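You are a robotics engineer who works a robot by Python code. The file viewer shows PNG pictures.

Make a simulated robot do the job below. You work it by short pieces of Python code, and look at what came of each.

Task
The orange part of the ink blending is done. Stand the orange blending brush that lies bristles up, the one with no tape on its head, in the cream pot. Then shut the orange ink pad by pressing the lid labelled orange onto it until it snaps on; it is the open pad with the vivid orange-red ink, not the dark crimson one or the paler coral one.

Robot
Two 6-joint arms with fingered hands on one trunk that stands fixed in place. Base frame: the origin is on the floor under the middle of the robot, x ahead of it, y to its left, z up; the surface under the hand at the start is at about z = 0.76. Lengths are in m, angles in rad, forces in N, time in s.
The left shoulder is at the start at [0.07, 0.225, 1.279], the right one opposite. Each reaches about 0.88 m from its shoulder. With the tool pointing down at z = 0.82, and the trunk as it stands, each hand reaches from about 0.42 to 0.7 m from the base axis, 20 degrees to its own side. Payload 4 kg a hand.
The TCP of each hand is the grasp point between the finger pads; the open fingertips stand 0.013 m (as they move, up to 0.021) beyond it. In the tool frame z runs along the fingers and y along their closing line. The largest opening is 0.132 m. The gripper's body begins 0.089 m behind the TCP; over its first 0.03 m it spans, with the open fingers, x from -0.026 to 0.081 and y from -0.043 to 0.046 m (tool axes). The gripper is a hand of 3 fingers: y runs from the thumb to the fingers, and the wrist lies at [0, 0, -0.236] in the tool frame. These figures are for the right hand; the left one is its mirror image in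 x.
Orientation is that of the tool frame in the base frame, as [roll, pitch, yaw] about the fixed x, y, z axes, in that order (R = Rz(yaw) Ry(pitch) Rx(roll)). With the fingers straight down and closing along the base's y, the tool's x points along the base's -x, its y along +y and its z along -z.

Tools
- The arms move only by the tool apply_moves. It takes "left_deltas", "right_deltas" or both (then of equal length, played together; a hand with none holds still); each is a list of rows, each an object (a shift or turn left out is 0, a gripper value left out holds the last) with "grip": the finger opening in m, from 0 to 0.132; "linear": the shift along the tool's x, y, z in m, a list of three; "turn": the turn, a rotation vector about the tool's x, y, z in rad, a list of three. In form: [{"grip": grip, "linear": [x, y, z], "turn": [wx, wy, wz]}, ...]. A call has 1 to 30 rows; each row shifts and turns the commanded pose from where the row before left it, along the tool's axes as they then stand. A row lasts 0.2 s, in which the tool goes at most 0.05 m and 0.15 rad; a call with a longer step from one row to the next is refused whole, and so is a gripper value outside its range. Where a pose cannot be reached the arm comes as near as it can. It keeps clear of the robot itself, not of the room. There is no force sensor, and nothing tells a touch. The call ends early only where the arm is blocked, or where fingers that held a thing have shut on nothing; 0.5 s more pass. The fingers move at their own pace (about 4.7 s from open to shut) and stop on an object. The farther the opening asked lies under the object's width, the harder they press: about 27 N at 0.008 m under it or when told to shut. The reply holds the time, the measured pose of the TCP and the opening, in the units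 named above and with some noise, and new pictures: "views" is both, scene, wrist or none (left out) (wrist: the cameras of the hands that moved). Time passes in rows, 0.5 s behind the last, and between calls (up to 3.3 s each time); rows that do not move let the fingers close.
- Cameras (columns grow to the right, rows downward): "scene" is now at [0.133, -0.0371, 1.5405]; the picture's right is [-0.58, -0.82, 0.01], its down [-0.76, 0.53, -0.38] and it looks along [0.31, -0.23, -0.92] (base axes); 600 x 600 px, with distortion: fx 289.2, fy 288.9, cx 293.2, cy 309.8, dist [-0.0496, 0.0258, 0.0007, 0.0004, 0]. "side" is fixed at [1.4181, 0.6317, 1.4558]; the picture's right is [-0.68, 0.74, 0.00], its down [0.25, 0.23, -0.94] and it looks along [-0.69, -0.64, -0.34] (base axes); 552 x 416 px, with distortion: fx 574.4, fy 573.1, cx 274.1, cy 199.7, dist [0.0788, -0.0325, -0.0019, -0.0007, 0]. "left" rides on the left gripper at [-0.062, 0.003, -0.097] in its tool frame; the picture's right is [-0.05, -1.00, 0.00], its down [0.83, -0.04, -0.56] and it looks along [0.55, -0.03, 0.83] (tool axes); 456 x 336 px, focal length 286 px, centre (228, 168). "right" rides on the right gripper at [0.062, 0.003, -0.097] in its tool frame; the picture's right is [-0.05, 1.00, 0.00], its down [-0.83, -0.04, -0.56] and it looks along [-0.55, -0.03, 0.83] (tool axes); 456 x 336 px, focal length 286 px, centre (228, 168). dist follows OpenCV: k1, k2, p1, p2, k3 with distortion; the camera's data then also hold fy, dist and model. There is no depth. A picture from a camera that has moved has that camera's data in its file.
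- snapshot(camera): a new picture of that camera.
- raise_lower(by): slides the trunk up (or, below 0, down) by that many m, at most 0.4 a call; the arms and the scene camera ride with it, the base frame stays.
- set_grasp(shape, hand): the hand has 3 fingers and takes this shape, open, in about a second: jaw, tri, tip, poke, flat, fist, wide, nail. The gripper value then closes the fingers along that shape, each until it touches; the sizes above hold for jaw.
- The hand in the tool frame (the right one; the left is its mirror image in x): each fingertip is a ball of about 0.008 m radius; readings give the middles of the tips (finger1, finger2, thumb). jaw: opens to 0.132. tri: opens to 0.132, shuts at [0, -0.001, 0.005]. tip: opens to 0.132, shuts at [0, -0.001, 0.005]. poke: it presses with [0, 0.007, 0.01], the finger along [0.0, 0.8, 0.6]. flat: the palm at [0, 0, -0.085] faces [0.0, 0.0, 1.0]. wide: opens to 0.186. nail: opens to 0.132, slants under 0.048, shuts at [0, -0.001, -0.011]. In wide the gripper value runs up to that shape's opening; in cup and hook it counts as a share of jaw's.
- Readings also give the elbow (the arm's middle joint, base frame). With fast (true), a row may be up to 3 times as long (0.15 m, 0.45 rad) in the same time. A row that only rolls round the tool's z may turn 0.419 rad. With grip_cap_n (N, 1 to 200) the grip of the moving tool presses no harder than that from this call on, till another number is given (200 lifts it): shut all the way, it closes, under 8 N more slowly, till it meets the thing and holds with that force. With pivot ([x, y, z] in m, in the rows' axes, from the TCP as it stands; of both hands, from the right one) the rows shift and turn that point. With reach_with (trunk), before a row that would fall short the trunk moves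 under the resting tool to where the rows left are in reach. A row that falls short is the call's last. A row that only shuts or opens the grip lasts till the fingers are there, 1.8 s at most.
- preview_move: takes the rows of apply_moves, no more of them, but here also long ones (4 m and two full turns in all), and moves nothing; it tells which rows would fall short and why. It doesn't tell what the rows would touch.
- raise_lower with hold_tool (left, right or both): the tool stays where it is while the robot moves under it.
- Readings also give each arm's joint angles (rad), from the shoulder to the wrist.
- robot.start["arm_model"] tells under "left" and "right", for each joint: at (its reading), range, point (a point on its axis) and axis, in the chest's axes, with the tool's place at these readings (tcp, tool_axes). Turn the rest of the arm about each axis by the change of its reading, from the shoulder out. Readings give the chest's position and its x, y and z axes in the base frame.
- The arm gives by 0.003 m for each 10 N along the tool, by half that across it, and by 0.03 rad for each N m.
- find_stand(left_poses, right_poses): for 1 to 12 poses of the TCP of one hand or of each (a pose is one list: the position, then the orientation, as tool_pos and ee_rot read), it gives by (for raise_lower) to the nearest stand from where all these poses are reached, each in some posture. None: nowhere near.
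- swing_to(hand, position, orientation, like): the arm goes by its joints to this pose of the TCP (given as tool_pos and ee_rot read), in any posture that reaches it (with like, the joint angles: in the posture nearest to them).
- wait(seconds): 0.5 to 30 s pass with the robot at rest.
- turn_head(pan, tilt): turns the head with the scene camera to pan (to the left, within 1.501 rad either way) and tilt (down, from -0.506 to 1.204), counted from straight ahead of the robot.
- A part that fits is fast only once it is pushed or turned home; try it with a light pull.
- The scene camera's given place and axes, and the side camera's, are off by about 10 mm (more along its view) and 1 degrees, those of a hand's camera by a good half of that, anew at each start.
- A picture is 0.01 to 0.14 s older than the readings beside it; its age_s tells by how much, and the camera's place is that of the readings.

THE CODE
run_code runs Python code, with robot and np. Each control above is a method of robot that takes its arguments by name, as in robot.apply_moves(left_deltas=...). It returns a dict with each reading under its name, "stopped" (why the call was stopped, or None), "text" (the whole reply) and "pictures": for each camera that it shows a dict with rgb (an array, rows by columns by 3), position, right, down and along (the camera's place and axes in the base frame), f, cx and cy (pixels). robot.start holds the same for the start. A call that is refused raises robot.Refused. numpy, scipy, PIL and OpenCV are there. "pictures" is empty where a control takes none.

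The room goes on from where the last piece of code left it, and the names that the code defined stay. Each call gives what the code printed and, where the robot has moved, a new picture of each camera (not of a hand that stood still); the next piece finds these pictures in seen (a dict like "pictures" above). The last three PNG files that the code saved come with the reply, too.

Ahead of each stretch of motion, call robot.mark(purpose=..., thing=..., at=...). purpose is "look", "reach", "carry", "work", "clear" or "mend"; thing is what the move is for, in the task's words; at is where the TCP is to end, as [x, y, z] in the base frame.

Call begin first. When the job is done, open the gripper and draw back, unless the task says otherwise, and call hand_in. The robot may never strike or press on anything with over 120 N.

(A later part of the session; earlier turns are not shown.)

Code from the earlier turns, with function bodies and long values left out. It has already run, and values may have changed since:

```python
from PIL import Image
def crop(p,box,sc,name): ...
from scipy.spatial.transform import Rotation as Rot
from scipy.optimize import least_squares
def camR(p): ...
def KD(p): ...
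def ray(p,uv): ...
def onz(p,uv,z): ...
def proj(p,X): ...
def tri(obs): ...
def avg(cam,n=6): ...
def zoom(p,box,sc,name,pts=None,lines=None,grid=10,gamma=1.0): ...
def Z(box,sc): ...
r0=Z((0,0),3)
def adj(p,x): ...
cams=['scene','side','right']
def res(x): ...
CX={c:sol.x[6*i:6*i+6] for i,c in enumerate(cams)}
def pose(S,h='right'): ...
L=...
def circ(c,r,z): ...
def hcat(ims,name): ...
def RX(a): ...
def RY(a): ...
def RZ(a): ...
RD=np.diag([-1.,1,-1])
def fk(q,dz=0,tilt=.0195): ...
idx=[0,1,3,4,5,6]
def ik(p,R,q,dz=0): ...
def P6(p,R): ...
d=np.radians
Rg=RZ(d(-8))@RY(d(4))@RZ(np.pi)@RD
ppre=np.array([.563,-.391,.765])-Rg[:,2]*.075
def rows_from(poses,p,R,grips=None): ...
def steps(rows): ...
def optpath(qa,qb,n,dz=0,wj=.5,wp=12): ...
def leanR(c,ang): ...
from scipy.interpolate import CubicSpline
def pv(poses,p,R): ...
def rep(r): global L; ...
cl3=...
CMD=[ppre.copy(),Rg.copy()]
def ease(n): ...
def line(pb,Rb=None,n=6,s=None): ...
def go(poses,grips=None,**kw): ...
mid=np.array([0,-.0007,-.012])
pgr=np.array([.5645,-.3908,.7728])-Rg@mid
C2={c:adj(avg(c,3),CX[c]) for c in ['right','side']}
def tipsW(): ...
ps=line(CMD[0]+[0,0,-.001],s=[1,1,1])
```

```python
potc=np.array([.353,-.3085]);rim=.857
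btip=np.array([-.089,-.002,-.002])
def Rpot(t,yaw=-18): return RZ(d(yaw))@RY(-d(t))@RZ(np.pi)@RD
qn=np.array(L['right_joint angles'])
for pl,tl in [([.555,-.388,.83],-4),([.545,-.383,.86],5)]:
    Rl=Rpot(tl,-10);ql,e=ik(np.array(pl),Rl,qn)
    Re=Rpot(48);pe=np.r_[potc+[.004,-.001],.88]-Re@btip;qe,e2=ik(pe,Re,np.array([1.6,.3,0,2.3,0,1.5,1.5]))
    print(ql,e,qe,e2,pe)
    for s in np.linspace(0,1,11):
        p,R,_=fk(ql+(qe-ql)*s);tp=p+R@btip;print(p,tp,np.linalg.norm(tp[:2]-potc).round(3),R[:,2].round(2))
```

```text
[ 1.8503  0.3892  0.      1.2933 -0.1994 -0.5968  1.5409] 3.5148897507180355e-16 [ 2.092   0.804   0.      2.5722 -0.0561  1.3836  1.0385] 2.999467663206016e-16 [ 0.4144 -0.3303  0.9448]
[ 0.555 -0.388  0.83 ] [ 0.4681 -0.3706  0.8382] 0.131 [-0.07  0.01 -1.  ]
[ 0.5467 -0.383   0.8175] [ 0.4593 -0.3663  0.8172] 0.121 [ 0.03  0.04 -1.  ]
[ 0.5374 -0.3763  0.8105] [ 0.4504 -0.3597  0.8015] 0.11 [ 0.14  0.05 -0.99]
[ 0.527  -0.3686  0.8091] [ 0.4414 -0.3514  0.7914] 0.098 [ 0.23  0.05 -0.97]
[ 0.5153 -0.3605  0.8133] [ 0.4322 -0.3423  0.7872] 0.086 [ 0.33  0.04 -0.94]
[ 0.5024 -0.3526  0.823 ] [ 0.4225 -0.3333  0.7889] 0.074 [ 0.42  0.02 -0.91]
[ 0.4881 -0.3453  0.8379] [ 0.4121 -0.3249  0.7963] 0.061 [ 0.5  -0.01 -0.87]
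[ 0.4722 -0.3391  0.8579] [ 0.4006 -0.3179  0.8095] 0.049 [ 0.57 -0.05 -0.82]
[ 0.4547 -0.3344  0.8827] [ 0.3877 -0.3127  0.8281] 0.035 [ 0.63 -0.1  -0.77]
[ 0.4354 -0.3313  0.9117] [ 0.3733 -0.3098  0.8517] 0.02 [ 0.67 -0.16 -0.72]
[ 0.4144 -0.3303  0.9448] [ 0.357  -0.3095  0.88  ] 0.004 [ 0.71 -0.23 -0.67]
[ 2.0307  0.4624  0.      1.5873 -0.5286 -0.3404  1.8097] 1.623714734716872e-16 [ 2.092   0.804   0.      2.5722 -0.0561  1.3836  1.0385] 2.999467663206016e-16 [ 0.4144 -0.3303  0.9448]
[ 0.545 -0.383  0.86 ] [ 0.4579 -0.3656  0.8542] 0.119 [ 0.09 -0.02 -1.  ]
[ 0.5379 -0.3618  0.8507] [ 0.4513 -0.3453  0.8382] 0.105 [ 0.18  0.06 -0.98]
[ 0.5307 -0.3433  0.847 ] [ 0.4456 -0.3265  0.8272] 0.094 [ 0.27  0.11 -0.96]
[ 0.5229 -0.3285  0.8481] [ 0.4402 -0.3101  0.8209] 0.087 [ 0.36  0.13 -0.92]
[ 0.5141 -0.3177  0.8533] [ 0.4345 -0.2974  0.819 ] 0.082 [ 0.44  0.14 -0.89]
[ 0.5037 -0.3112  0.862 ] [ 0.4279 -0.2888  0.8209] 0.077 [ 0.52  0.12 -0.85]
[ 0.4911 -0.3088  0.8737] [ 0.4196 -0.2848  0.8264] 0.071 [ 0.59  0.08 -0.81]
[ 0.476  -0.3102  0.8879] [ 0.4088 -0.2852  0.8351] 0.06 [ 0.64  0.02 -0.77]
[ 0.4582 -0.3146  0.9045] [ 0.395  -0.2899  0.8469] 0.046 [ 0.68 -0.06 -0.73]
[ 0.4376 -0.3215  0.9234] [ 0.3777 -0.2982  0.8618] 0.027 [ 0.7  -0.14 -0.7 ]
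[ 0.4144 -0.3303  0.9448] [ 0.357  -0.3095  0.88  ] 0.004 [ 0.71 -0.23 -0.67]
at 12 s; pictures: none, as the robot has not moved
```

```python
def bez(P,t):
    P=[np.array(p,float) for p in P]
    while len(P)>1: P=[P[i]*(1-t)+P[i+1]*t for i in range(len(P)-1)]
    return P[0]
plift=CMD[0]+[0,0,.04]
ql,e=ik(plift,Rg,qn)
Re=Rpot(38,-15);te=np.r_[potc+[.014,-.004],.876];pe=te-Re@btip;qe,e2=ik(pe,Re,np.array([1.6,.3,0,2.3,0,1.5,1.5]));print(ql,qe)
t0=plift+Rg@btip;n=10
TP=np.array([bez([t0,t0+[0,0,.045],np.r_[potc+[.075,-.03],.895],te],t) for t in np.linspace(0,1,n+1)])
def un(x):
    Q=np.zeros((n+1,7));Q[0]=ql;Q[-1]=qe;Q[1:-1][:,idx]=x.reshape(-1,6);return Q
def f(x):
    Q=un(x);F=[fk(q) for q in Q]
    return np.r_[.5*np.diff(Q,axis=0).ravel(),100*(np.array([a[0]+a[1]@btip for a in F])-TP).ravel(),Rot.from_matrix([F[i][1].T@F[i+1][1] for i in range(n)]).as_rotvec().ravel()]
Q2=un(least_squares(f,np.linspace(ql,qe,n+1)[1:-1][:,idx].ravel(),max_nfev=15).x)
for q in Q2:
    p,R,pts=fk(q);tp=p+R@btip;print(q.round(2),p,tp,np.linalg.norm(tp[:2]-potc).round(3),R[:,2].round(2),pts[3].round(2))
robot.mark(purpose='carry',thing='orange blending brush to the cream pot',at=[.375,-.315,.87])
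g0=L['pictures']['right']
go(line(plift,s=[.2,.4,.6,.8,1]),views='both')
zoom(L['pictures']['right'],(60,0,400,336),3,'a.png',grid=20,gamma=.7)
zoom(L['pictures']['side'],(165,210,245,295),10,'b.png',gamma=.7)
```

```text
[ 1.7257  0.3597  0.      1.1547 -0.1086 -0.614   1.4465] [2.2472 0.8736 0.     2.4726 0.1295 1.0222 0.8302]
[ 1.73  0.36  0.    1.15 -0.11 -0.61  1.45] [ 0.5641 -0.3906  0.7968] [ 0.4766 -0.3763  0.805 ] 0.141 [-0.07  0.01 -1.  ] [ 0.4  -0.34  1.29]
[ 1.86  0.45  0.    1.37 -0.04 -0.42  1.28] [ 0.5632 -0.388   0.8218] [ 0.4752 -0.3752  0.8185] 0.139 [ 0.07  0.08 -0.99] [ 0.38 -0.37  1.33]
[ 1.99  0.57  0.    1.56  0.04 -0.23  1.1 ] [ 0.5578 -0.3846  0.847 ] [ 0.471  -0.3721  0.8315] 0.134 [ 0.21  0.13 -0.97] [ 0.36 -0.4   1.36]
[ 2.11  0.69  0.    1.75  0.13 -0.04  0.89] [ 0.5483 -0.3803  0.8709] [ 0.4644 -0.3674  0.8438] 0.126 [ 0.35  0.14 -0.93] [ 0.33 -0.43  1.38]
[2.21 0.81 0.   1.92 0.23 0.17 0.68] [ 0.5357 -0.3747  0.8914] [ 0.4556 -0.3612  0.8548] 0.115 [ 0.45  0.11 -0.89] [ 0.29 -0.46  1.38]
[2.28 0.84 0.   2.05 0.3  0.36 0.59] [ 0.5222 -0.3683  0.9059] [ 0.4447 -0.3541  0.8645] 0.102 [ 0.5   0.03 -0.87] [ 0.28 -0.47  1.39]
[2.31 0.86 0.   2.16 0.31 0.52 0.6 ] [ 0.5076 -0.3613  0.9166] [ 0.4319 -0.3462  0.8722] 0.087 [ 0.52 -0.03 -0.85] [ 0.27 -0.47  1.39]
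[2.33 0.87 0.   2.25 0.29 0.66 0.63] [ 0.4915 -0.3539  0.9245] [ 0.4176 -0.3377  0.8775] 0.071 [ 0.54 -0.08 -0.84] [ 0.27 -0.47  1.4 ]
[2.32 0.87 0.   2.34 0.25 0.79 0.69] [ 0.4739 -0.3464  0.9295] [ 0.4018 -0.3291  0.8802] 0.053 [ 0.56 -0.11 -0.82] [ 0.27 -0.47  1.39]
[2.3  0.87 0.   2.41 0.2  0.91 0.75] [ 0.4551 -0.3393  0.9312] [ 0.3849 -0.3206  0.8798] 0.034 [ 0.58 -0.14 -0.8 ] [ 0.27 -0.47  1.39]
[2.25 0.87 0.   2.47 0.13 1.02 0.83] [ 0.4354 -0.3329  0.9292] [ 0.367  -0.3125  0.876 ] 0.015 [ 0.59 -0.16 -0.79] [ 0.28 -0.47  1.38]
t 13.3 stop None pos [0.565, -0.3901, 0.7984] rot [-3.137, 0.07, -0.139] w 0.0036 
  q [1.724, 0.36, 0.0, 1.15, -0.099, -0.621, 1.438] tips [[0.0118, 0.0085, -0.0117], [-0.0118, 0.0077, -0.0106], [-0.0005, -0.0119, -0.0122]] chest [0.0237, 0.0002, 1.2783]
   right joints allow a turn about the tool's z of [1.571, -4.363]
  cmd [ 0.5641 -0.3906  0.7968] err [0.0009 0.0005 0.0016] [ 0.005 -0.     0.   ]
Traceback (most recent call last):
  File "code16", line 23, in <module>
    zoom(L['pictures']['side'],(165,210,245,295),10,'b.png',gamma=.7)
         ~~~~~~~~~~~~~^^^^^^^^
KeyError: 'side'
at 13 s; pictures: scene, right, side, a.png
```

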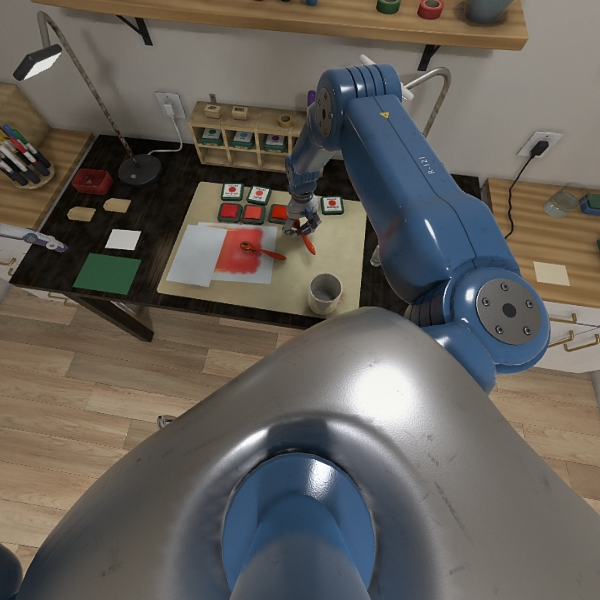

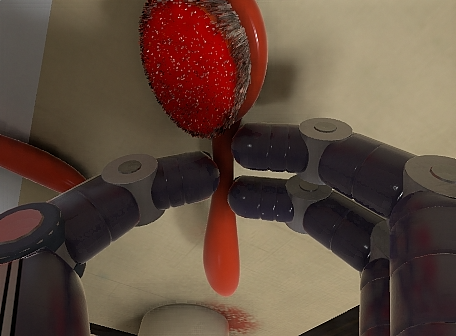

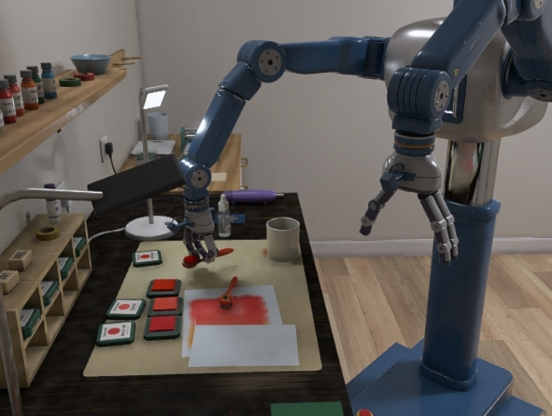

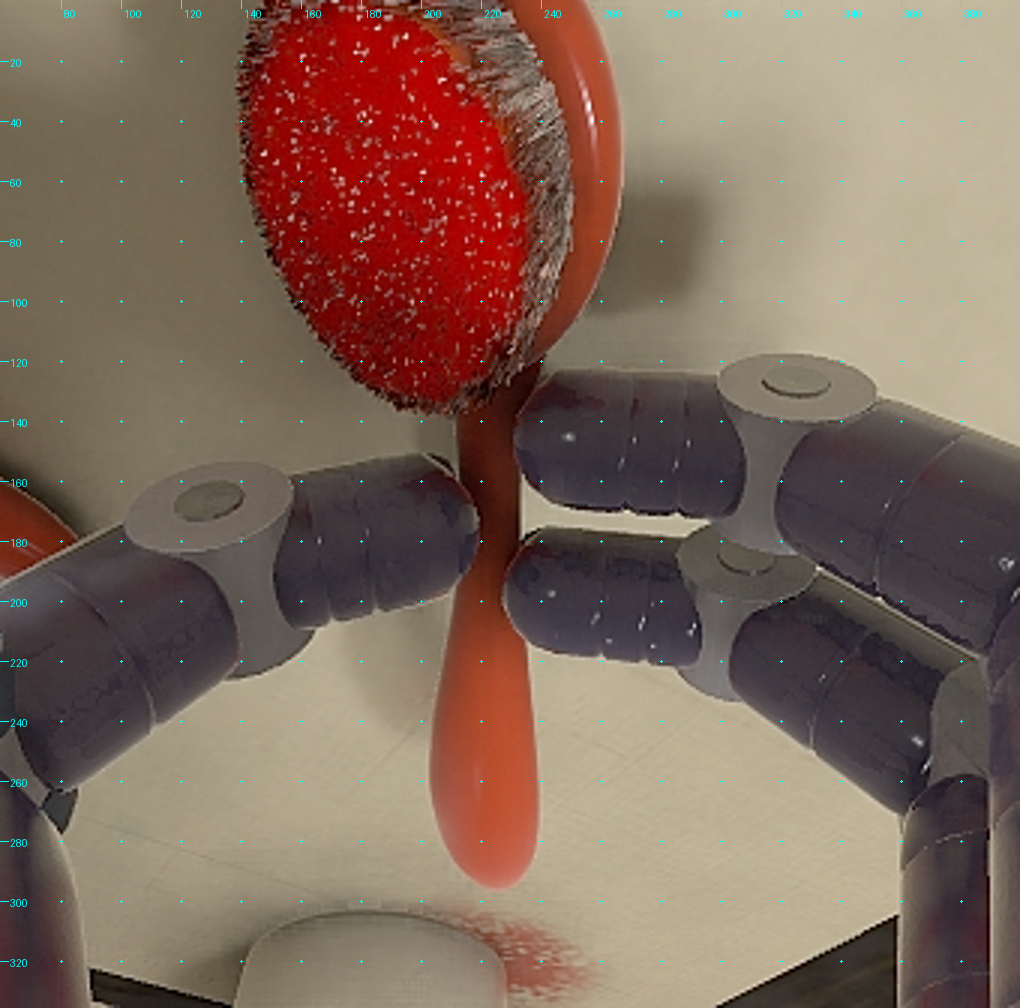

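```python
g1=L['pictures']['right']
cs2=CubicSpline(np.linspace(0,1,len(Q2)),Q2)
def fkp(q,dz=0):
    p,R,_=fk(q,dz);return p,Rot.from_matrix(R).as_matrix()
ps=[fkp(cs2(s)) for s in [.04,.1,.16,.2]]
print(pv(ps,*CMD),steps(rows_from(ps,*CMD)).max(0))
go(ps,views='wrist')
g2=L['pictures']['right']
hcat([Image.fromarray(g['rgb']).crop((120,0,320,336)).resize((500,840),Image.BICUBIC) for g in [g0,g1,g2]],'a.png')
```

```text
every row is in reach [0.0156 0.0958]
t 14.5 stop None pos [0.5581, -0.3842, 0.8458] rot [-2.981, -0.2, -0.124] w 0.0036 
  q [1.99, 0.564, 0.0, 1.559, 0.075, -0.237, 1.066] tips [[0.0118, 0.0085, -0.0117], [-0.0118, 0.0077, -0.0106], [-0.0005, -0.0119, -0.0122]] chest [0.0247, -0.0004, 1.279]
   right joints allow a turn about the tool's z of [1.92, -4.014]
  cmd [ 0.5578 -0.3846  0.847 ] err [ 0.0003  0.0004 -0.0012] [ 0.007 -0.     0.001]
at 14 s; pictures: scene, right, side, a.png
```

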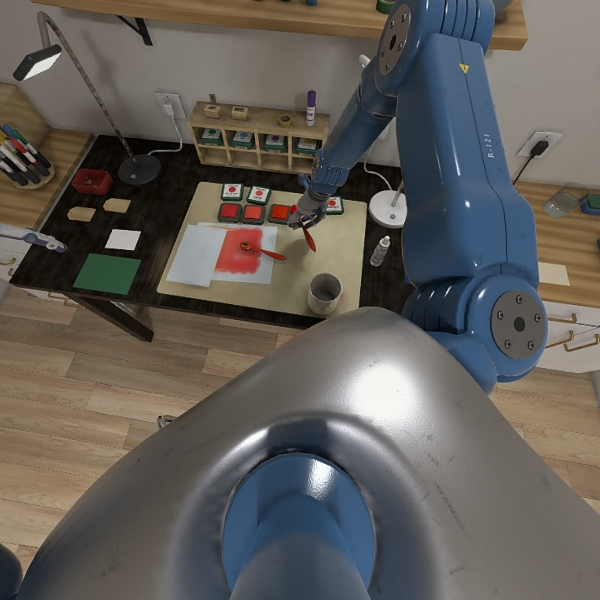

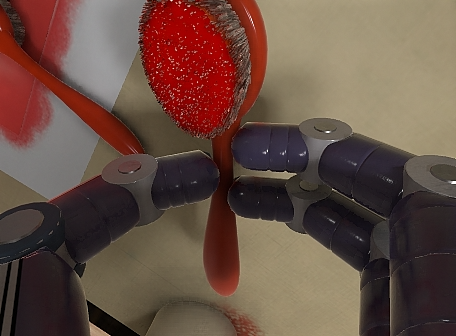

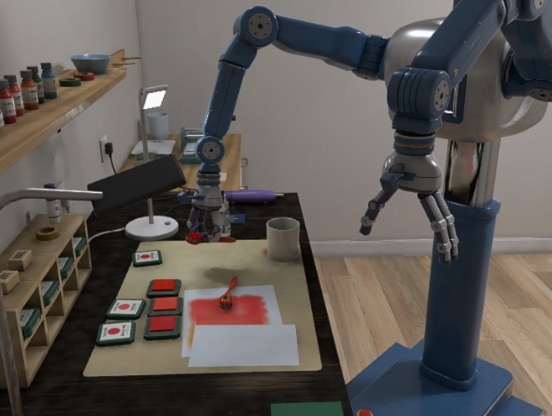

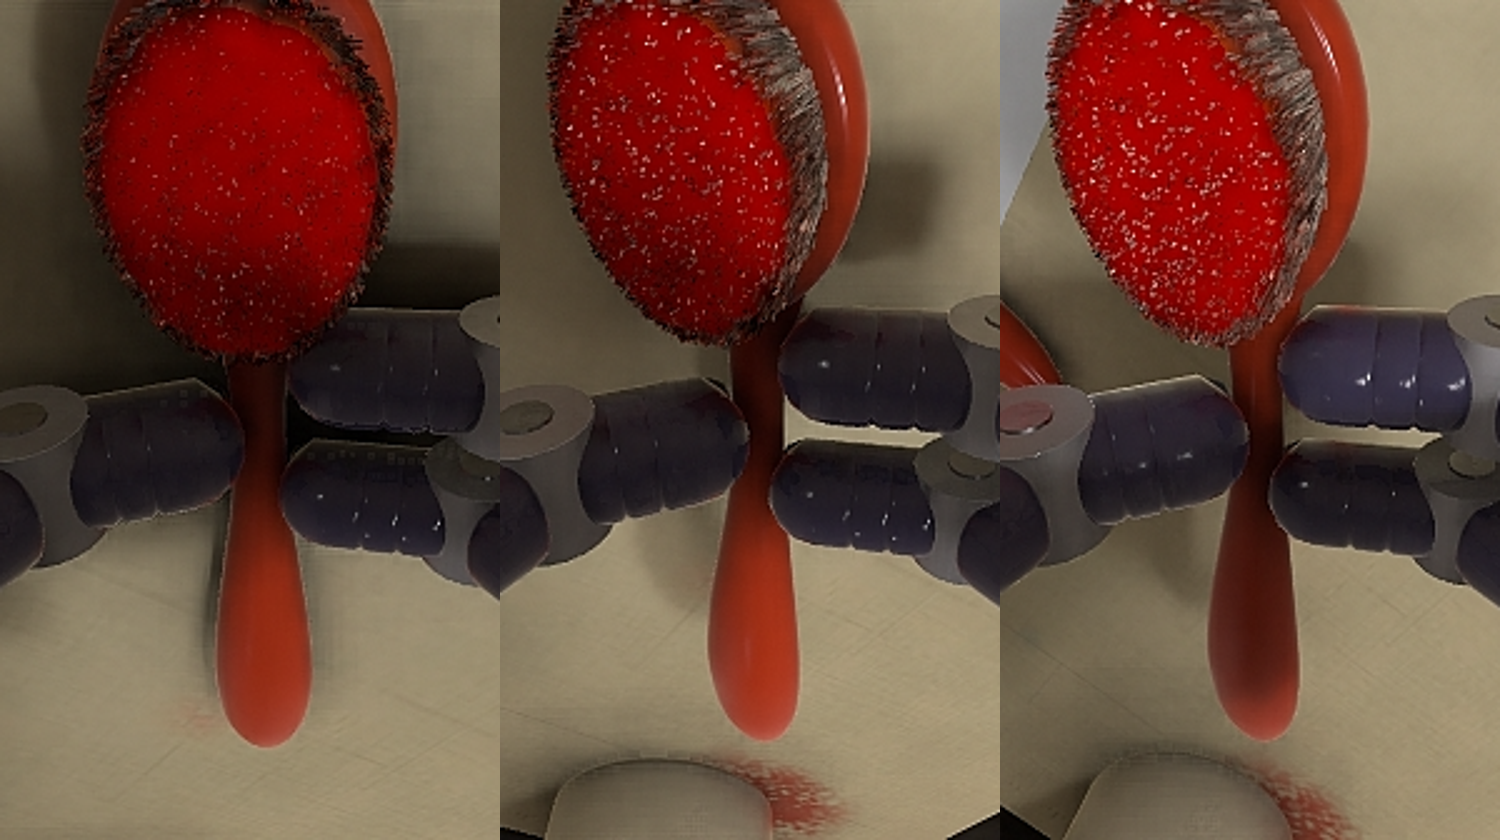

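```python
rest=[fkp(cs2(s)) for s in [.25,.33,.41,.5,.6,.7,.8,.89,.96,1]]
t=pv(rest,*CMD);print(t)
def swing(p,R,q):
    r=rep(robot.swing_to(hand='right',position=P6(p,R)[:3],orientation=P6(p,R)[3:],like=[float(x) for x in q]));CMD[:]=[np.array(p),np.array(R)];return r
if t.startswith('every'):
    go(rest)
else:
    swing(*fkp(Q2[5]),Q2[5])
    rest=[fkp(cs2(s)) for s in [.55,.63,.72,.81,.89,.96,1]]
    t=pv(rest,*CMD);print(t)
    if t.startswith('every') and L['right_gripper_width']>.0025: go(rest)
A3={c:avg(c,3) for c in cams};L3=L
C3={c:adj(A3[c],CX[c]) for c in cams}
def potviews(C,extra=None):
    p,R=pose(L);pts=np.r_[tipsW(),[p+R@btip]]
    ln=lambda c:[proj(C[c],circ(potc,.044,rim)),proj(C[c],circ(potc,.040,rim))]
    zoom(C['right'],(0,0,456,336),3,'a.png',pts=proj(C['right'],pts),lines=ln('right'),grid=20,gamma=.7)
    zoom(C['side'],(225,160,335,270),9,'b.png',pts=proj(C['side'],pts),gamma=.7)
    zoom(C['scene'],(280,220,380,325),9,'c.png',pts=proj(C['scene'],pts),gamma=.7)
potviews(C3)
```

```text
right hand would fall short: row 3, 4, 5, 6, 7, 8, 9 (row 3: the arm can't take that pose from this posture; short by 0.017 m and 0.087 rad; another posture of the arm reaches the last pose; with reach_with the robot looks for a place from which the rows are in reach)
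t 15.9 stop None pos [0.5227, -0.3681, 0.905] rot [-3.03, -0.509, -0.162] w 0.0028 
  q [2.274, 0.84, 0.0, 2.049, 0.291, 0.358, 0.607] tips [[0.0118, 0.0085, -0.0117], [-0.0126, 0.007, -0.0102], [-0.0005, -0.0119, -0.0122]] chest [0.0239, -0.0009, 1.2789]
every row is in reach
t 17.7 stop None pos [0.4366, -0.3324, 0.9303] rot [3.131, -0.66, -0.26] w 0.0027 
  q [2.243, 0.833, 0.0, 2.47, 0.14, 1.019, 0.864] tips [[0.0118, 0.0085, -0.0117], [-0.0126, 0.007, -0.0102], [-0.0005, -0.0119, -0.0122]] chest [0.0238, -0.0005, 1.2789]
   right joints allow a turn about the tool's z of [1.92, -3.84]
  cmd [ 0.4354 -0.3329  0.9292] err [0.0012 0.0005 0.0011] [-0.007  0.005 -0.005]
scene [0. 0. 0.] [0. 0. 0.]
side [0. 0. 0.] [0. 0. 0.]
right [0. 0. 0.] [0. 0. 0.]
at 18 s; pictures: scene, right, side, a.png, b.png, c.png
```

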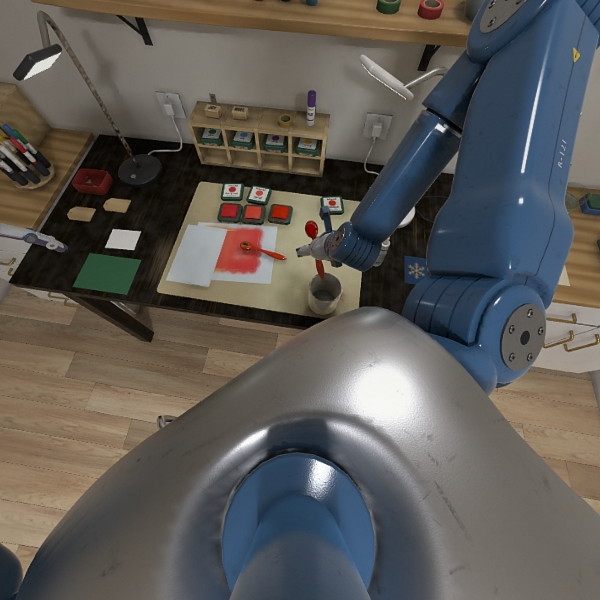

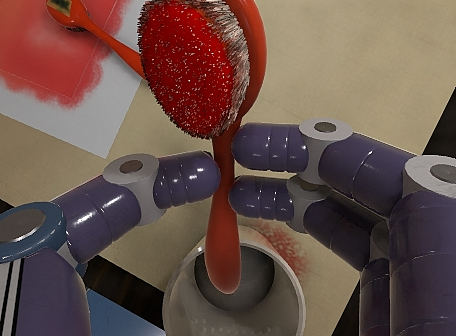

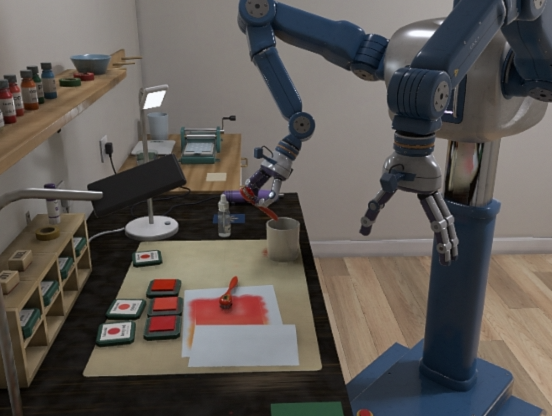

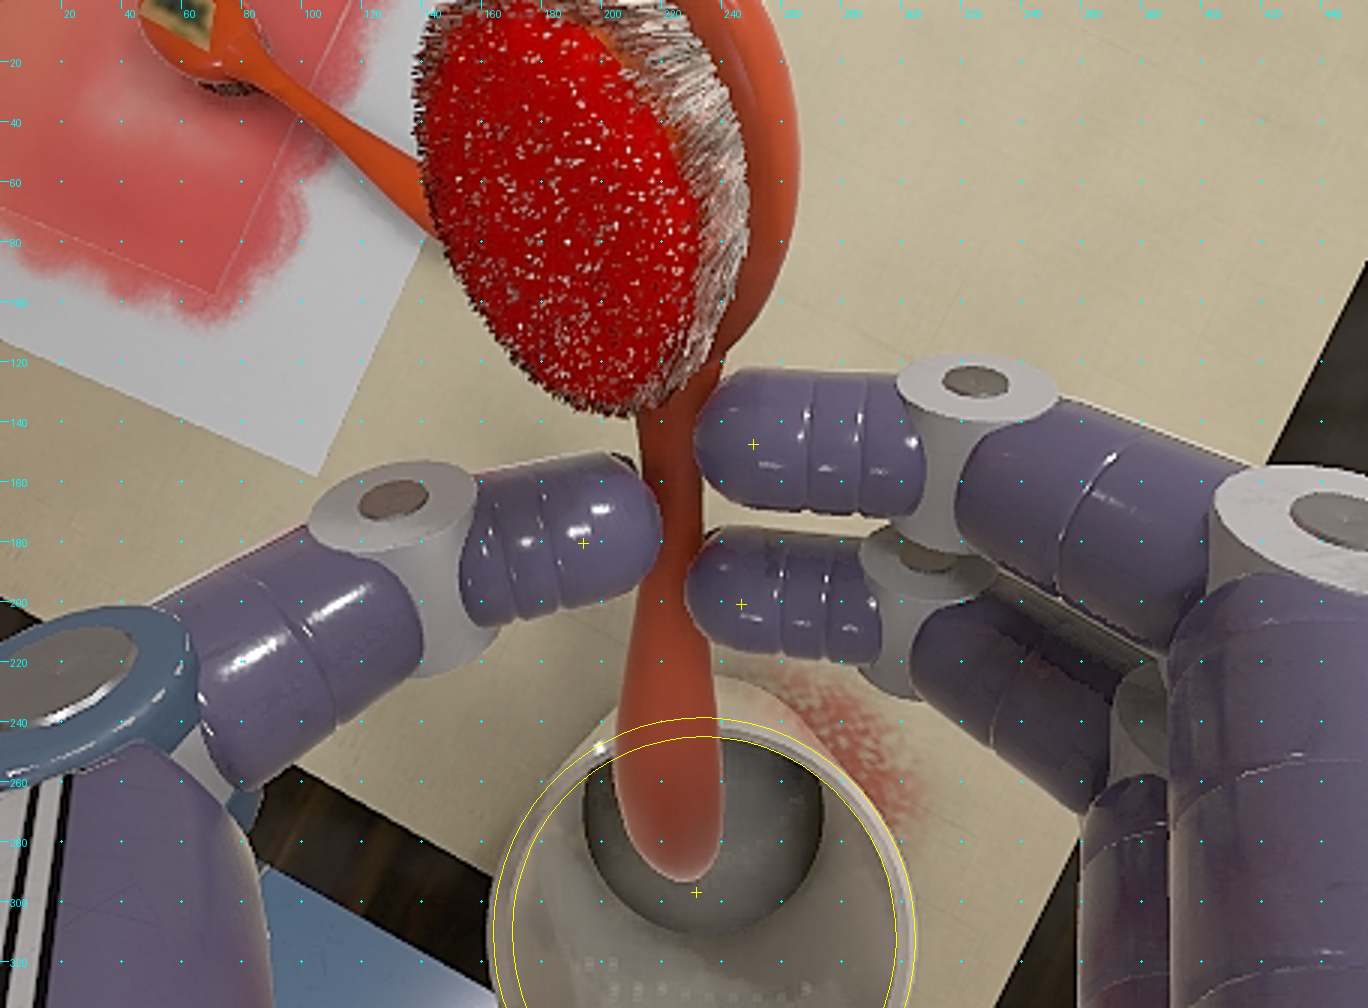

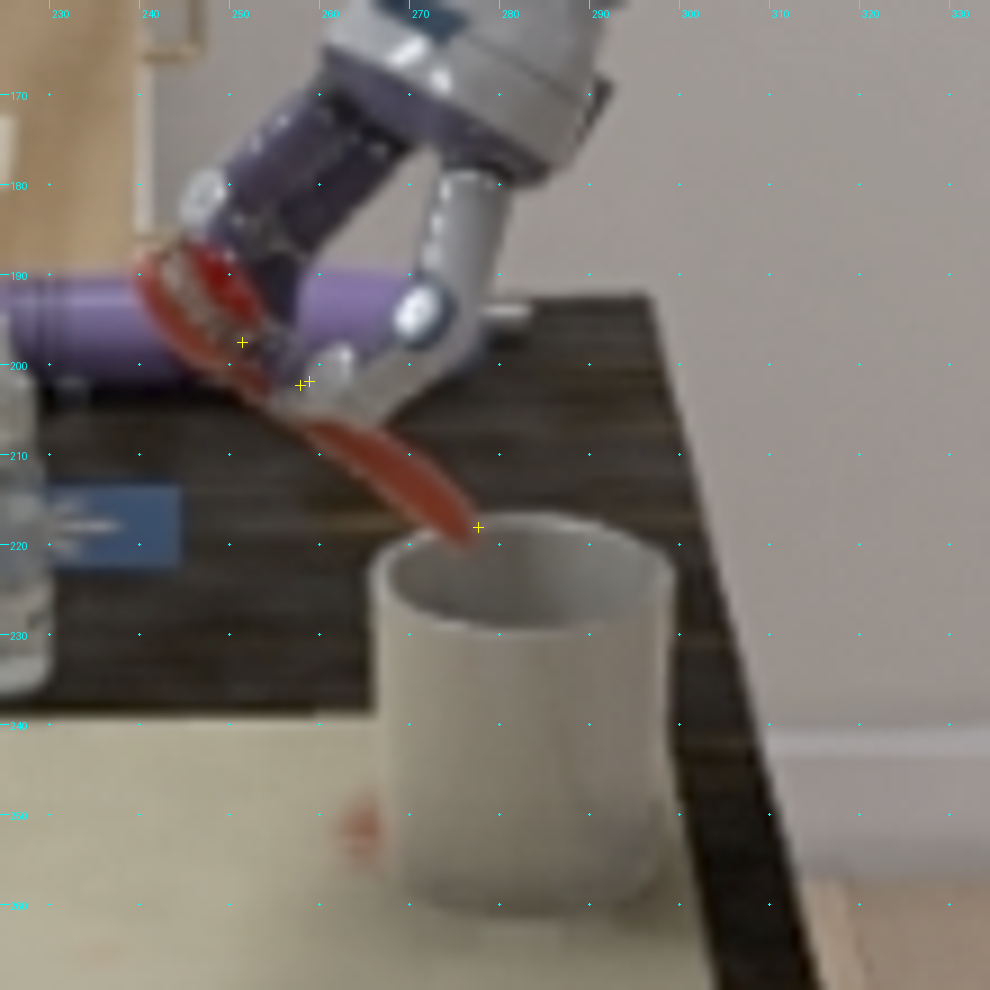

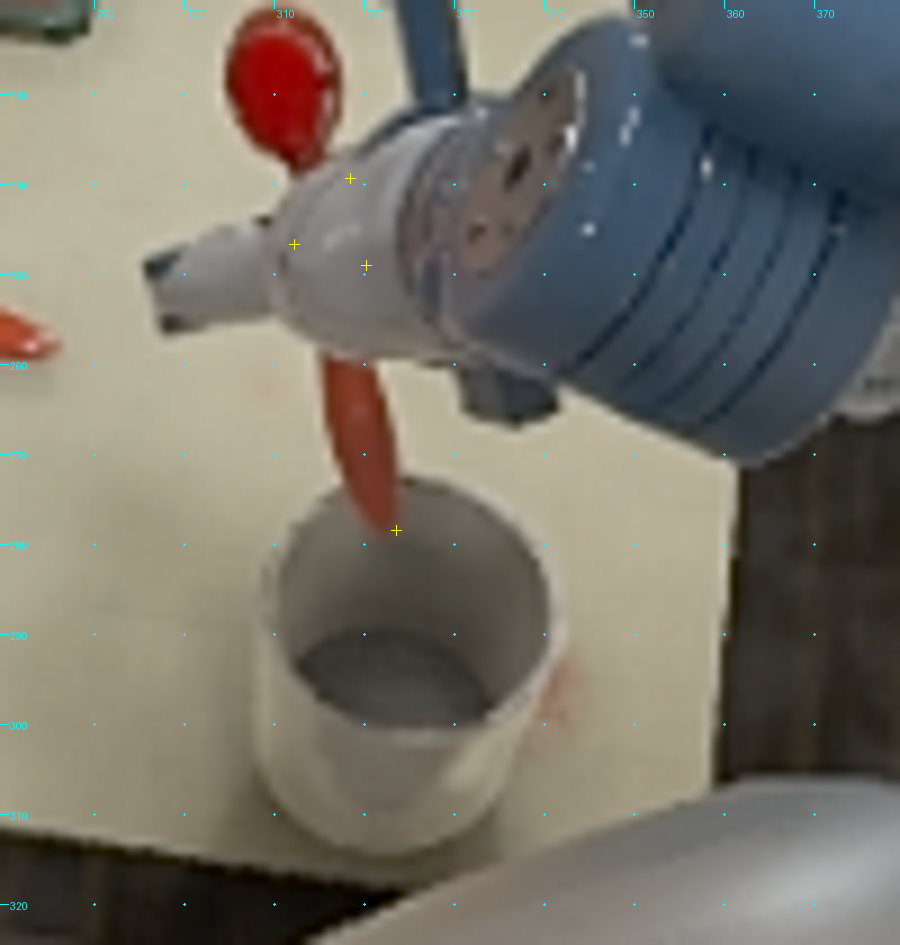

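```python
p3,R3=CMD[0].copy(),CMD[1].copy()
X,e=tri([(C3['right'],r0(684,882)),(C3['side'],Z((225,160),9)(472,549)),(C3['scene'],Z((280,220),9)(388,536))]);btip=R3.T@(X-p3);print(X,e,btip)
camT={'position':R3.T@(C3['right']['position']-p3),'f':286.1,'cx':228.,'cy':168.};camT['right'],camT['down'],camT['along']=(R3.T@camR(C3['right'])).T
def onx(uv,x):
    dd=ray(camT,uv)[0];return camT['position']+dd*(x-camT['position'][0])/dd[0]
J={k:onx(r0(*uv),x) for k,uv,x in [('fd',(976,385),.021),('fm',(1340,520),.022),('td',(392,503),.009),('tm',(60,665),.012)]};print(J)
def seg(a,b,r,n=8): return [np.r_[np.array(a)*(1-t)+np.array(b)*t,r] for t in np.linspace(0,1,n)]
def handS(o=0):
    s=[]
    for x in [.012,-.0125]:
        a=[x,.008+o,-.011];b=[x,J['fd'][1]+o,J['fd'][2]];c=[x,J['fm'][1]+o*.7,J['fm'][2]];e=[x,.03,-.085]
        s+=seg(a,b,.009)+seg(b,c,.0095)+seg(c,e,.011)
    a=[0,-.012-o,-.012];b=[0,J['td'][1]-o,J['td'][2]];c=[0,J['tm'][1]-o*.7,J['tm'][2]];e=[0,-.03,-.085]
    s+=seg(a,b,.0095)+seg(b,c,.011)+seg(c,e,.012)
    return np.array(s)
neck=np.array([0,-.002,-.007]);hm=np.array([-.055,-.005,-.006])
brS=np.array(seg(btip+[.004,0,0],hm,.007)+seg(hm,[-.025,-.003,-.007],.007)+seg([-.025,-.003,-.007],[.02,-.002,-.008],.004)+[[.036,-.003,-.013,.012],[.048,-.003,-.014,.012]])
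def potclear(Sx,p,R):
    W=Sx[:,:3]@R.T+p;r=np.linalg.norm(W[:,:2]-potc,axis=1)
    return (np.hypot(r-.0425,np.clip(W[:,2]-(rim-.002),0,None))-.002-Sx[:,3]).min()
u18=np.array([np.cos(d(-18)),np.sin(d(-18))]);v18=np.array([-u18[1],u18[0]])
for t in [56,60]:
  for off in [-.01,-.005,0,.005]:
    for lat in [0.003,.01]:
        R=Rpot(t)
        for z in np.arange(.77,.83,.001):
            p=np.r_[potc+u18*off+v18*lat,z]-R@btip
            if min(potclear(handS(o),p,R) for o in [0,.007,.014,.021])>.003:break
        print(t,off,lat,round(z,3),p,round(potclear(brS,p,R),4),ik(p,R,np.array([1.5,.3,0,2.3,0,1.8,1.5]))[0].round(2))
```

```text
[ 0.3701 -0.3108  0.8722] [array([ 1.2, -2.8]), array([ 0.5, -0.2]), array([-0.1,  0. ])] [-0.0893 -0.0044  0.0026]
{'fd': array([ 0.021 ,  0.0303, -0.0151]), 'fm': array([ 0.022 ,  0.0496, -0.0423]), 'td': array([ 0.009 , -0.0334, -0.0141]), 'tm': array([ 0.012 , -0.0533, -0.0419])}
56 -0.01 0.003 0.798 [ 0.3885 -0.3215  0.8735] 0.0154 [ 1.59  0.32  0.    2.38 -0.01  1.79  1.56]
56 -0.01 0.01 0.797 [ 0.3907 -0.3149  0.8725] 0.0135 [1.58 0.26 0.   2.37 0.04 1.79 1.61]
56 -0.005 0.003 0.798 [ 0.3933 -0.3231  0.8735] 0.0105 [ 1.6   0.33  0.    2.37 -0.01  1.77  1.55]
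56 -0.005 0.01 0.797 [ 0.3955 -0.3164  0.8725] 0.0089 [1.6  0.27 0.   2.37 0.04 1.77 1.6 ]
56 0 0.003 0.798 [ 0.398  -0.3246  0.8735] 0.0055 [ 1.61  0.34  0.    2.36 -0.02  1.75  1.55]
56 0 0.01 0.798 [ 0.4002 -0.318   0.8735] 0.0043 [1.61 0.28 0.   2.36 0.03 1.75 1.59]
56 0.005 0.003 0.798 [ 0.4028 -0.3262  0.8735] 0.0006 [ 1.62  0.35  0.    2.36 -0.02  1.73  1.54]
56 0.005 0.01 0.798 [ 0.405  -0.3195  0.8735] -0.0005 [1.62 0.29 0.   2.36 0.02 1.73 1.58]
60 -0.01 0.003 0.795 [ 0.3834 -0.3199  0.8737] 0.0193 [1.51 0.27 0.   2.35 0.03 1.9  1.62]
60 -0.01 0.01 0.795 [ 0.3856 -0.3132  0.8737] 0.0172 [1.51 0.21 0.   2.35 0.09 1.9  1.67]
60 -0.005 0.003 0.796 [ 0.3882 -0.3214  0.8747] 0.0146 [1.52 0.28 0.   2.35 0.02 1.89 1.61]
60 -0.005 0.01 0.795 [ 0.3903 -0.3148  0.8737] 0.0128 [1.52 0.22 0.   2.34 0.08 1.88 1.65]
60 0 0.003 0.796 [ 0.3929 -0.323   0.8747] 0.0096 [1.54 0.29 0.   2.34 0.02 1.87 1.6 ]
60 0 0.01 0.795 [ 0.3951 -0.3163  0.8737] 0.0081 [1.54 0.23 0.   2.34 0.07 1.86 1.64]
60 0.005 0.003 0.796 [ 0.3977 -0.3245  0.8747] 0.0047 [1.55 0.3  0.   2.33 0.01 1.85 1.59]
60 0.005 0.01 0.796 [ 0.3998 -0.3178  0.8747] 0.0035 [1.55 0.24 0.   2.33 0.06 1.85 1.63]
at 18 s; pictures: none, as the robot has not moved
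```

```python
Rf=Rpot(60);tf=np.r_[potc+u18*.002+v18*.006,.795];ta=p3+R3@btip
rv=Rot.from_matrix(R3.T@Rf).as_rotvec();ps=[];q=np.array(L['right_joint angles'])
for s in ease(9):
    R=R3@Rot.from_rotvec(rv*s).as_matrix();tp=bez([ta,np.r_[potc-u18*.004+v18*.005,.84],tf],s);p=tp-R@btip;ps.append((p,R))
    q,e=ik(p,R,q);print(q.round(2),round(potclear(brS,p,R),4),round(potclear(handS(),p,R),4))
t=pv(ps,*CMD);print(t)
if t.startswith('every') and min(potclear(brS,*x) for x in ps)>.005:
    robot.mark(purpose='carry',thing='orange blending brush into the cream pot',at=[float(x) for x in ps[-1][0]])
    go(ps)
    C4={c:adj(avg(c,3),CX[c]) for c in cams};potviews(C4)
```

```text
[2.23 0.86 0.   2.48 0.1  1.05 0.86] 0.0203 0.0669
[2.16 0.82 0.   2.49 0.03 1.13 0.94] 0.0198 0.0611
[ 2.07  0.75  0.    2.5  -0.04  1.25  1.07] 0.019 0.0528
[ 1.94  0.64  0.    2.49 -0.09  1.4   1.21] 0.018 0.0429
[ 1.82  0.52  0.    2.46 -0.09  1.56  1.35] 0.0154 0.0325
[ 1.71  0.41  0.    2.43 -0.06  1.69  1.46] 0.0119 0.0226
[ 1.62  0.33  0.    2.38 -0.01  1.79  1.55] 0.0088 0.014
[1.56 0.28 0.   2.35 0.02 1.84 1.6 ] 0.0071 0.0071
[1.54 0.27 0.   2.33 0.04 1.86 1.62] 0.0072 0.0045
every row is in reach
t 20.6 stop None pos [0.3962, -0.3216, 0.8733] rot [-3.139, -1.047, -0.313] w 0.0025 
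  q [1.545, 0.274, 0.0, 2.335, 0.026, 1.854, 1.609] tips [[0.0121, 0.0088, -0.0114], [-0.0126, 0.007, -0.0102], [-0.0005, -0.0119, -0.0122]] chest [0.0235, -0.0008, 1.2789]
   right joints allow a turn about the tool's z of [1.396, -4.538]
  cmd [ 0.3958 -0.3207  0.8737] err [ 0.0004 -0.0009 -0.0004] [ 0.001 -0.     0.003]
scene [0. 0. 0.] [0. 0. 0.]
side [0. 0. 0.] [0. 0. 0.]
right [0. 0. 0.] [0. 0. 0.]
at 21 s; pictures: scene, right, side, a.png, b.png, c.png
```

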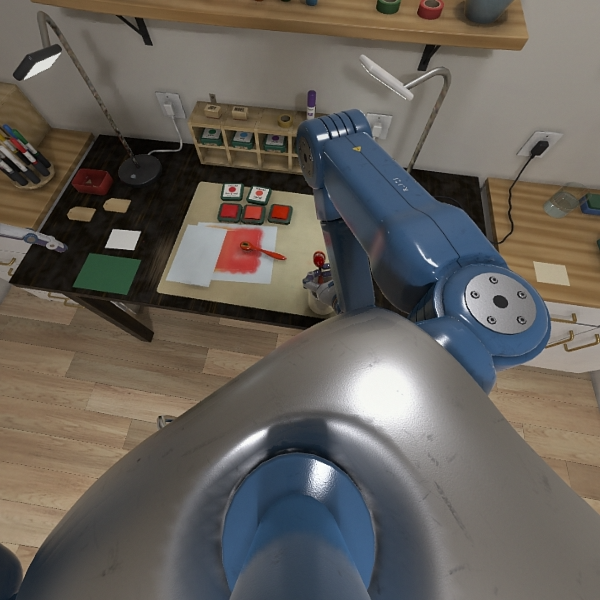

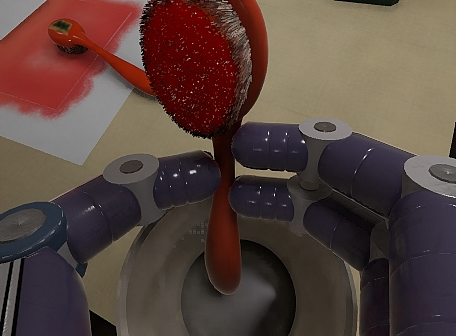

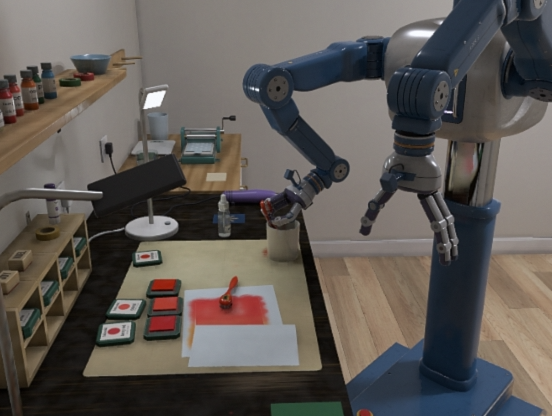

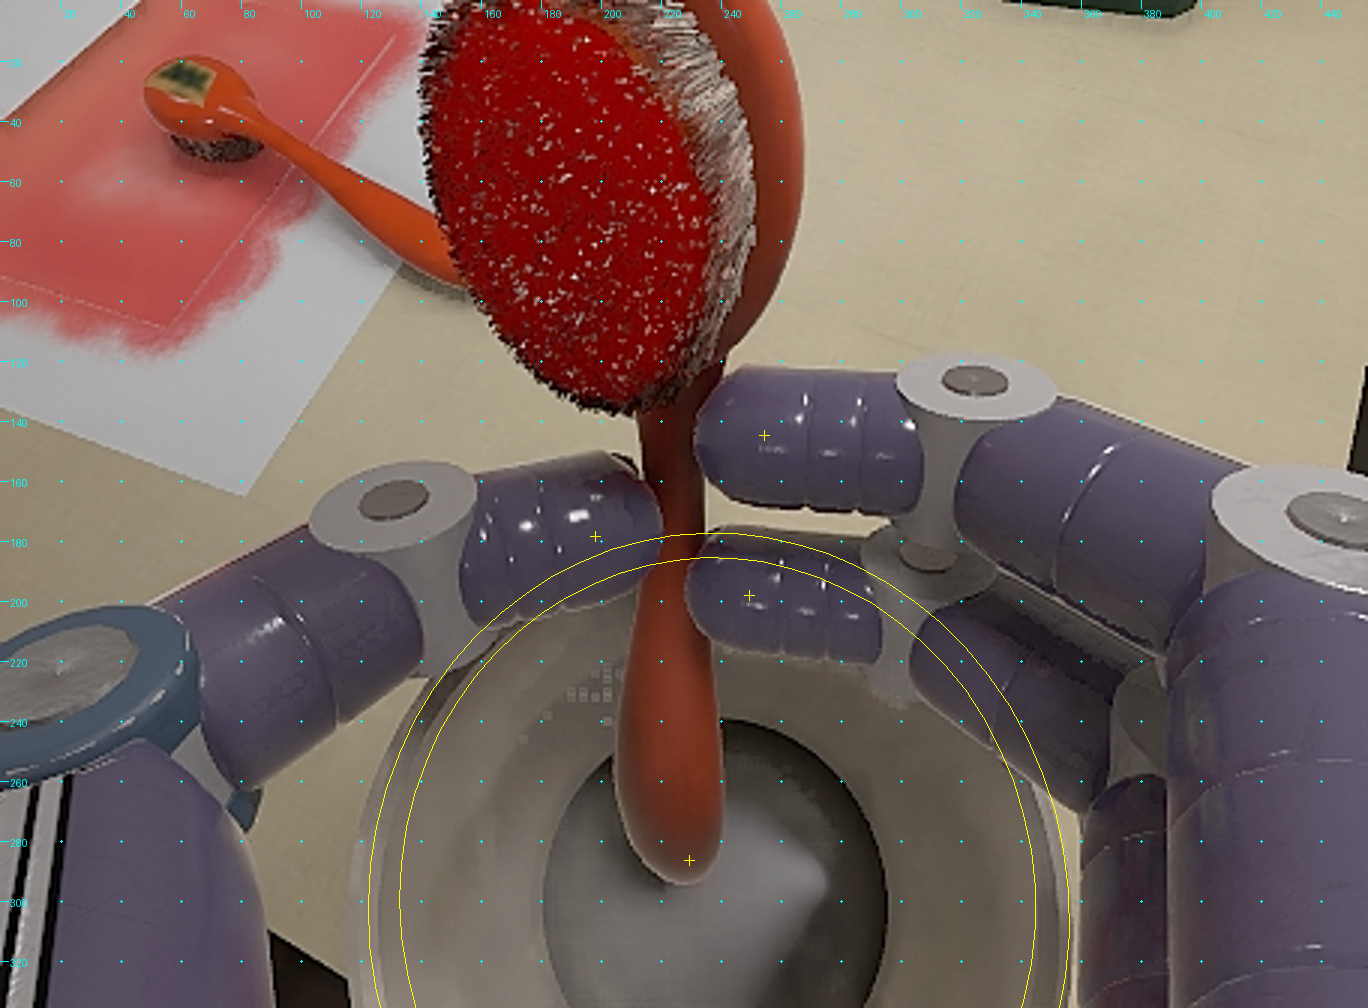

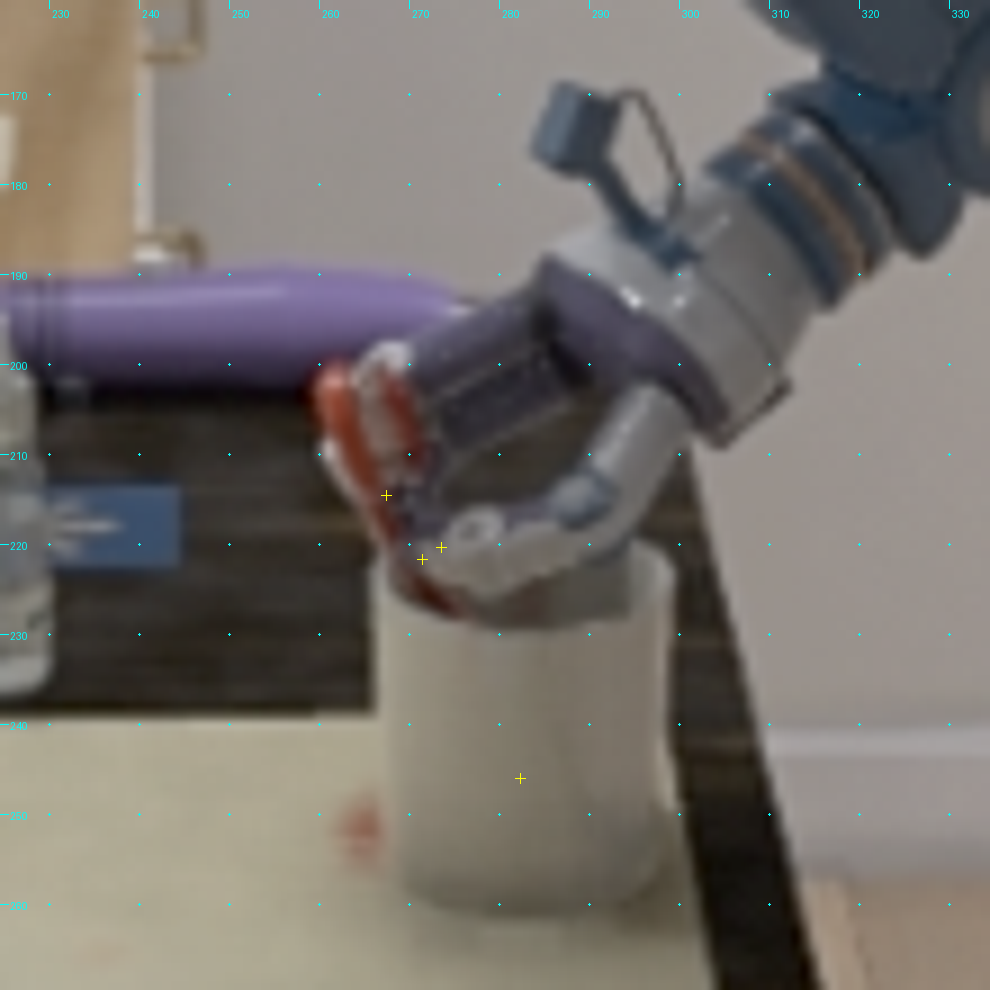

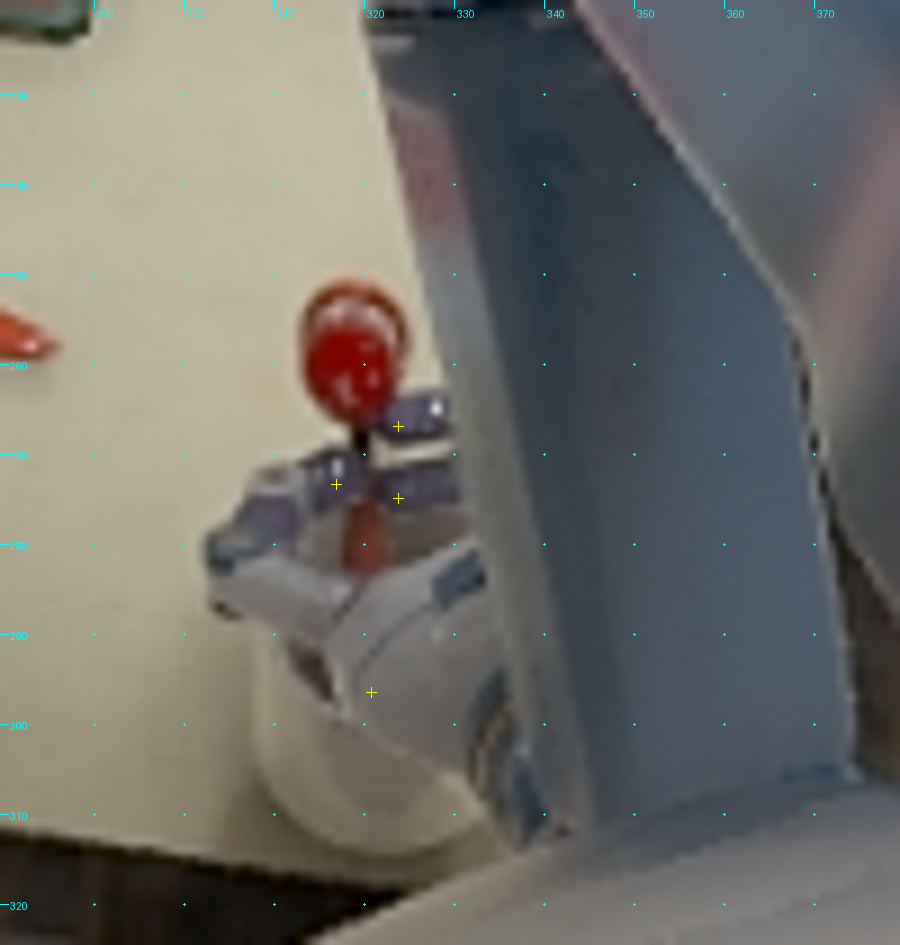

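```python
robot.mark(purpose='clear',thing='orange blending brush in the cream pot',at=[float(x) for x in CMD[0]])
gs=[.013,.018,.024,.031,.044]
go([tuple(CMD)]*len(gs),grips=gs)
C5={c:adj(avg(c,2),CX[c]) for c in cams};potviews(C5)
```

```text
t 23.4 stop None pos [0.3962, -0.3215, 0.8733] rot [-3.139, -1.047, -0.313] w 0.0421 
  q [1.545, 0.274, 0.0, 2.335, 0.026, 1.854, 1.609] tips [[0.013, 0.0301, -0.0112], [-0.0117, 0.0296, -0.0114], [-0.0005, -0.0311, -0.0116]] chest [0.0236, -0.0007, 1.2789]
   right joints allow a turn about the tool's z of [1.396, -4.538]
  cmd [ 0.3958 -0.3207  0.8737] err [ 0.0004 -0.0008 -0.0004] [ 0.001 -0.     0.003]
scene [0. 0. 0.] [0. 0. 0.]
side [0. 0. 0.] [0. 0. 0.]
right [0. 0. 0.] [0. 0. 0.]
at 23 s; pictures: scene, right, side, a.png, b.png, c.png
```

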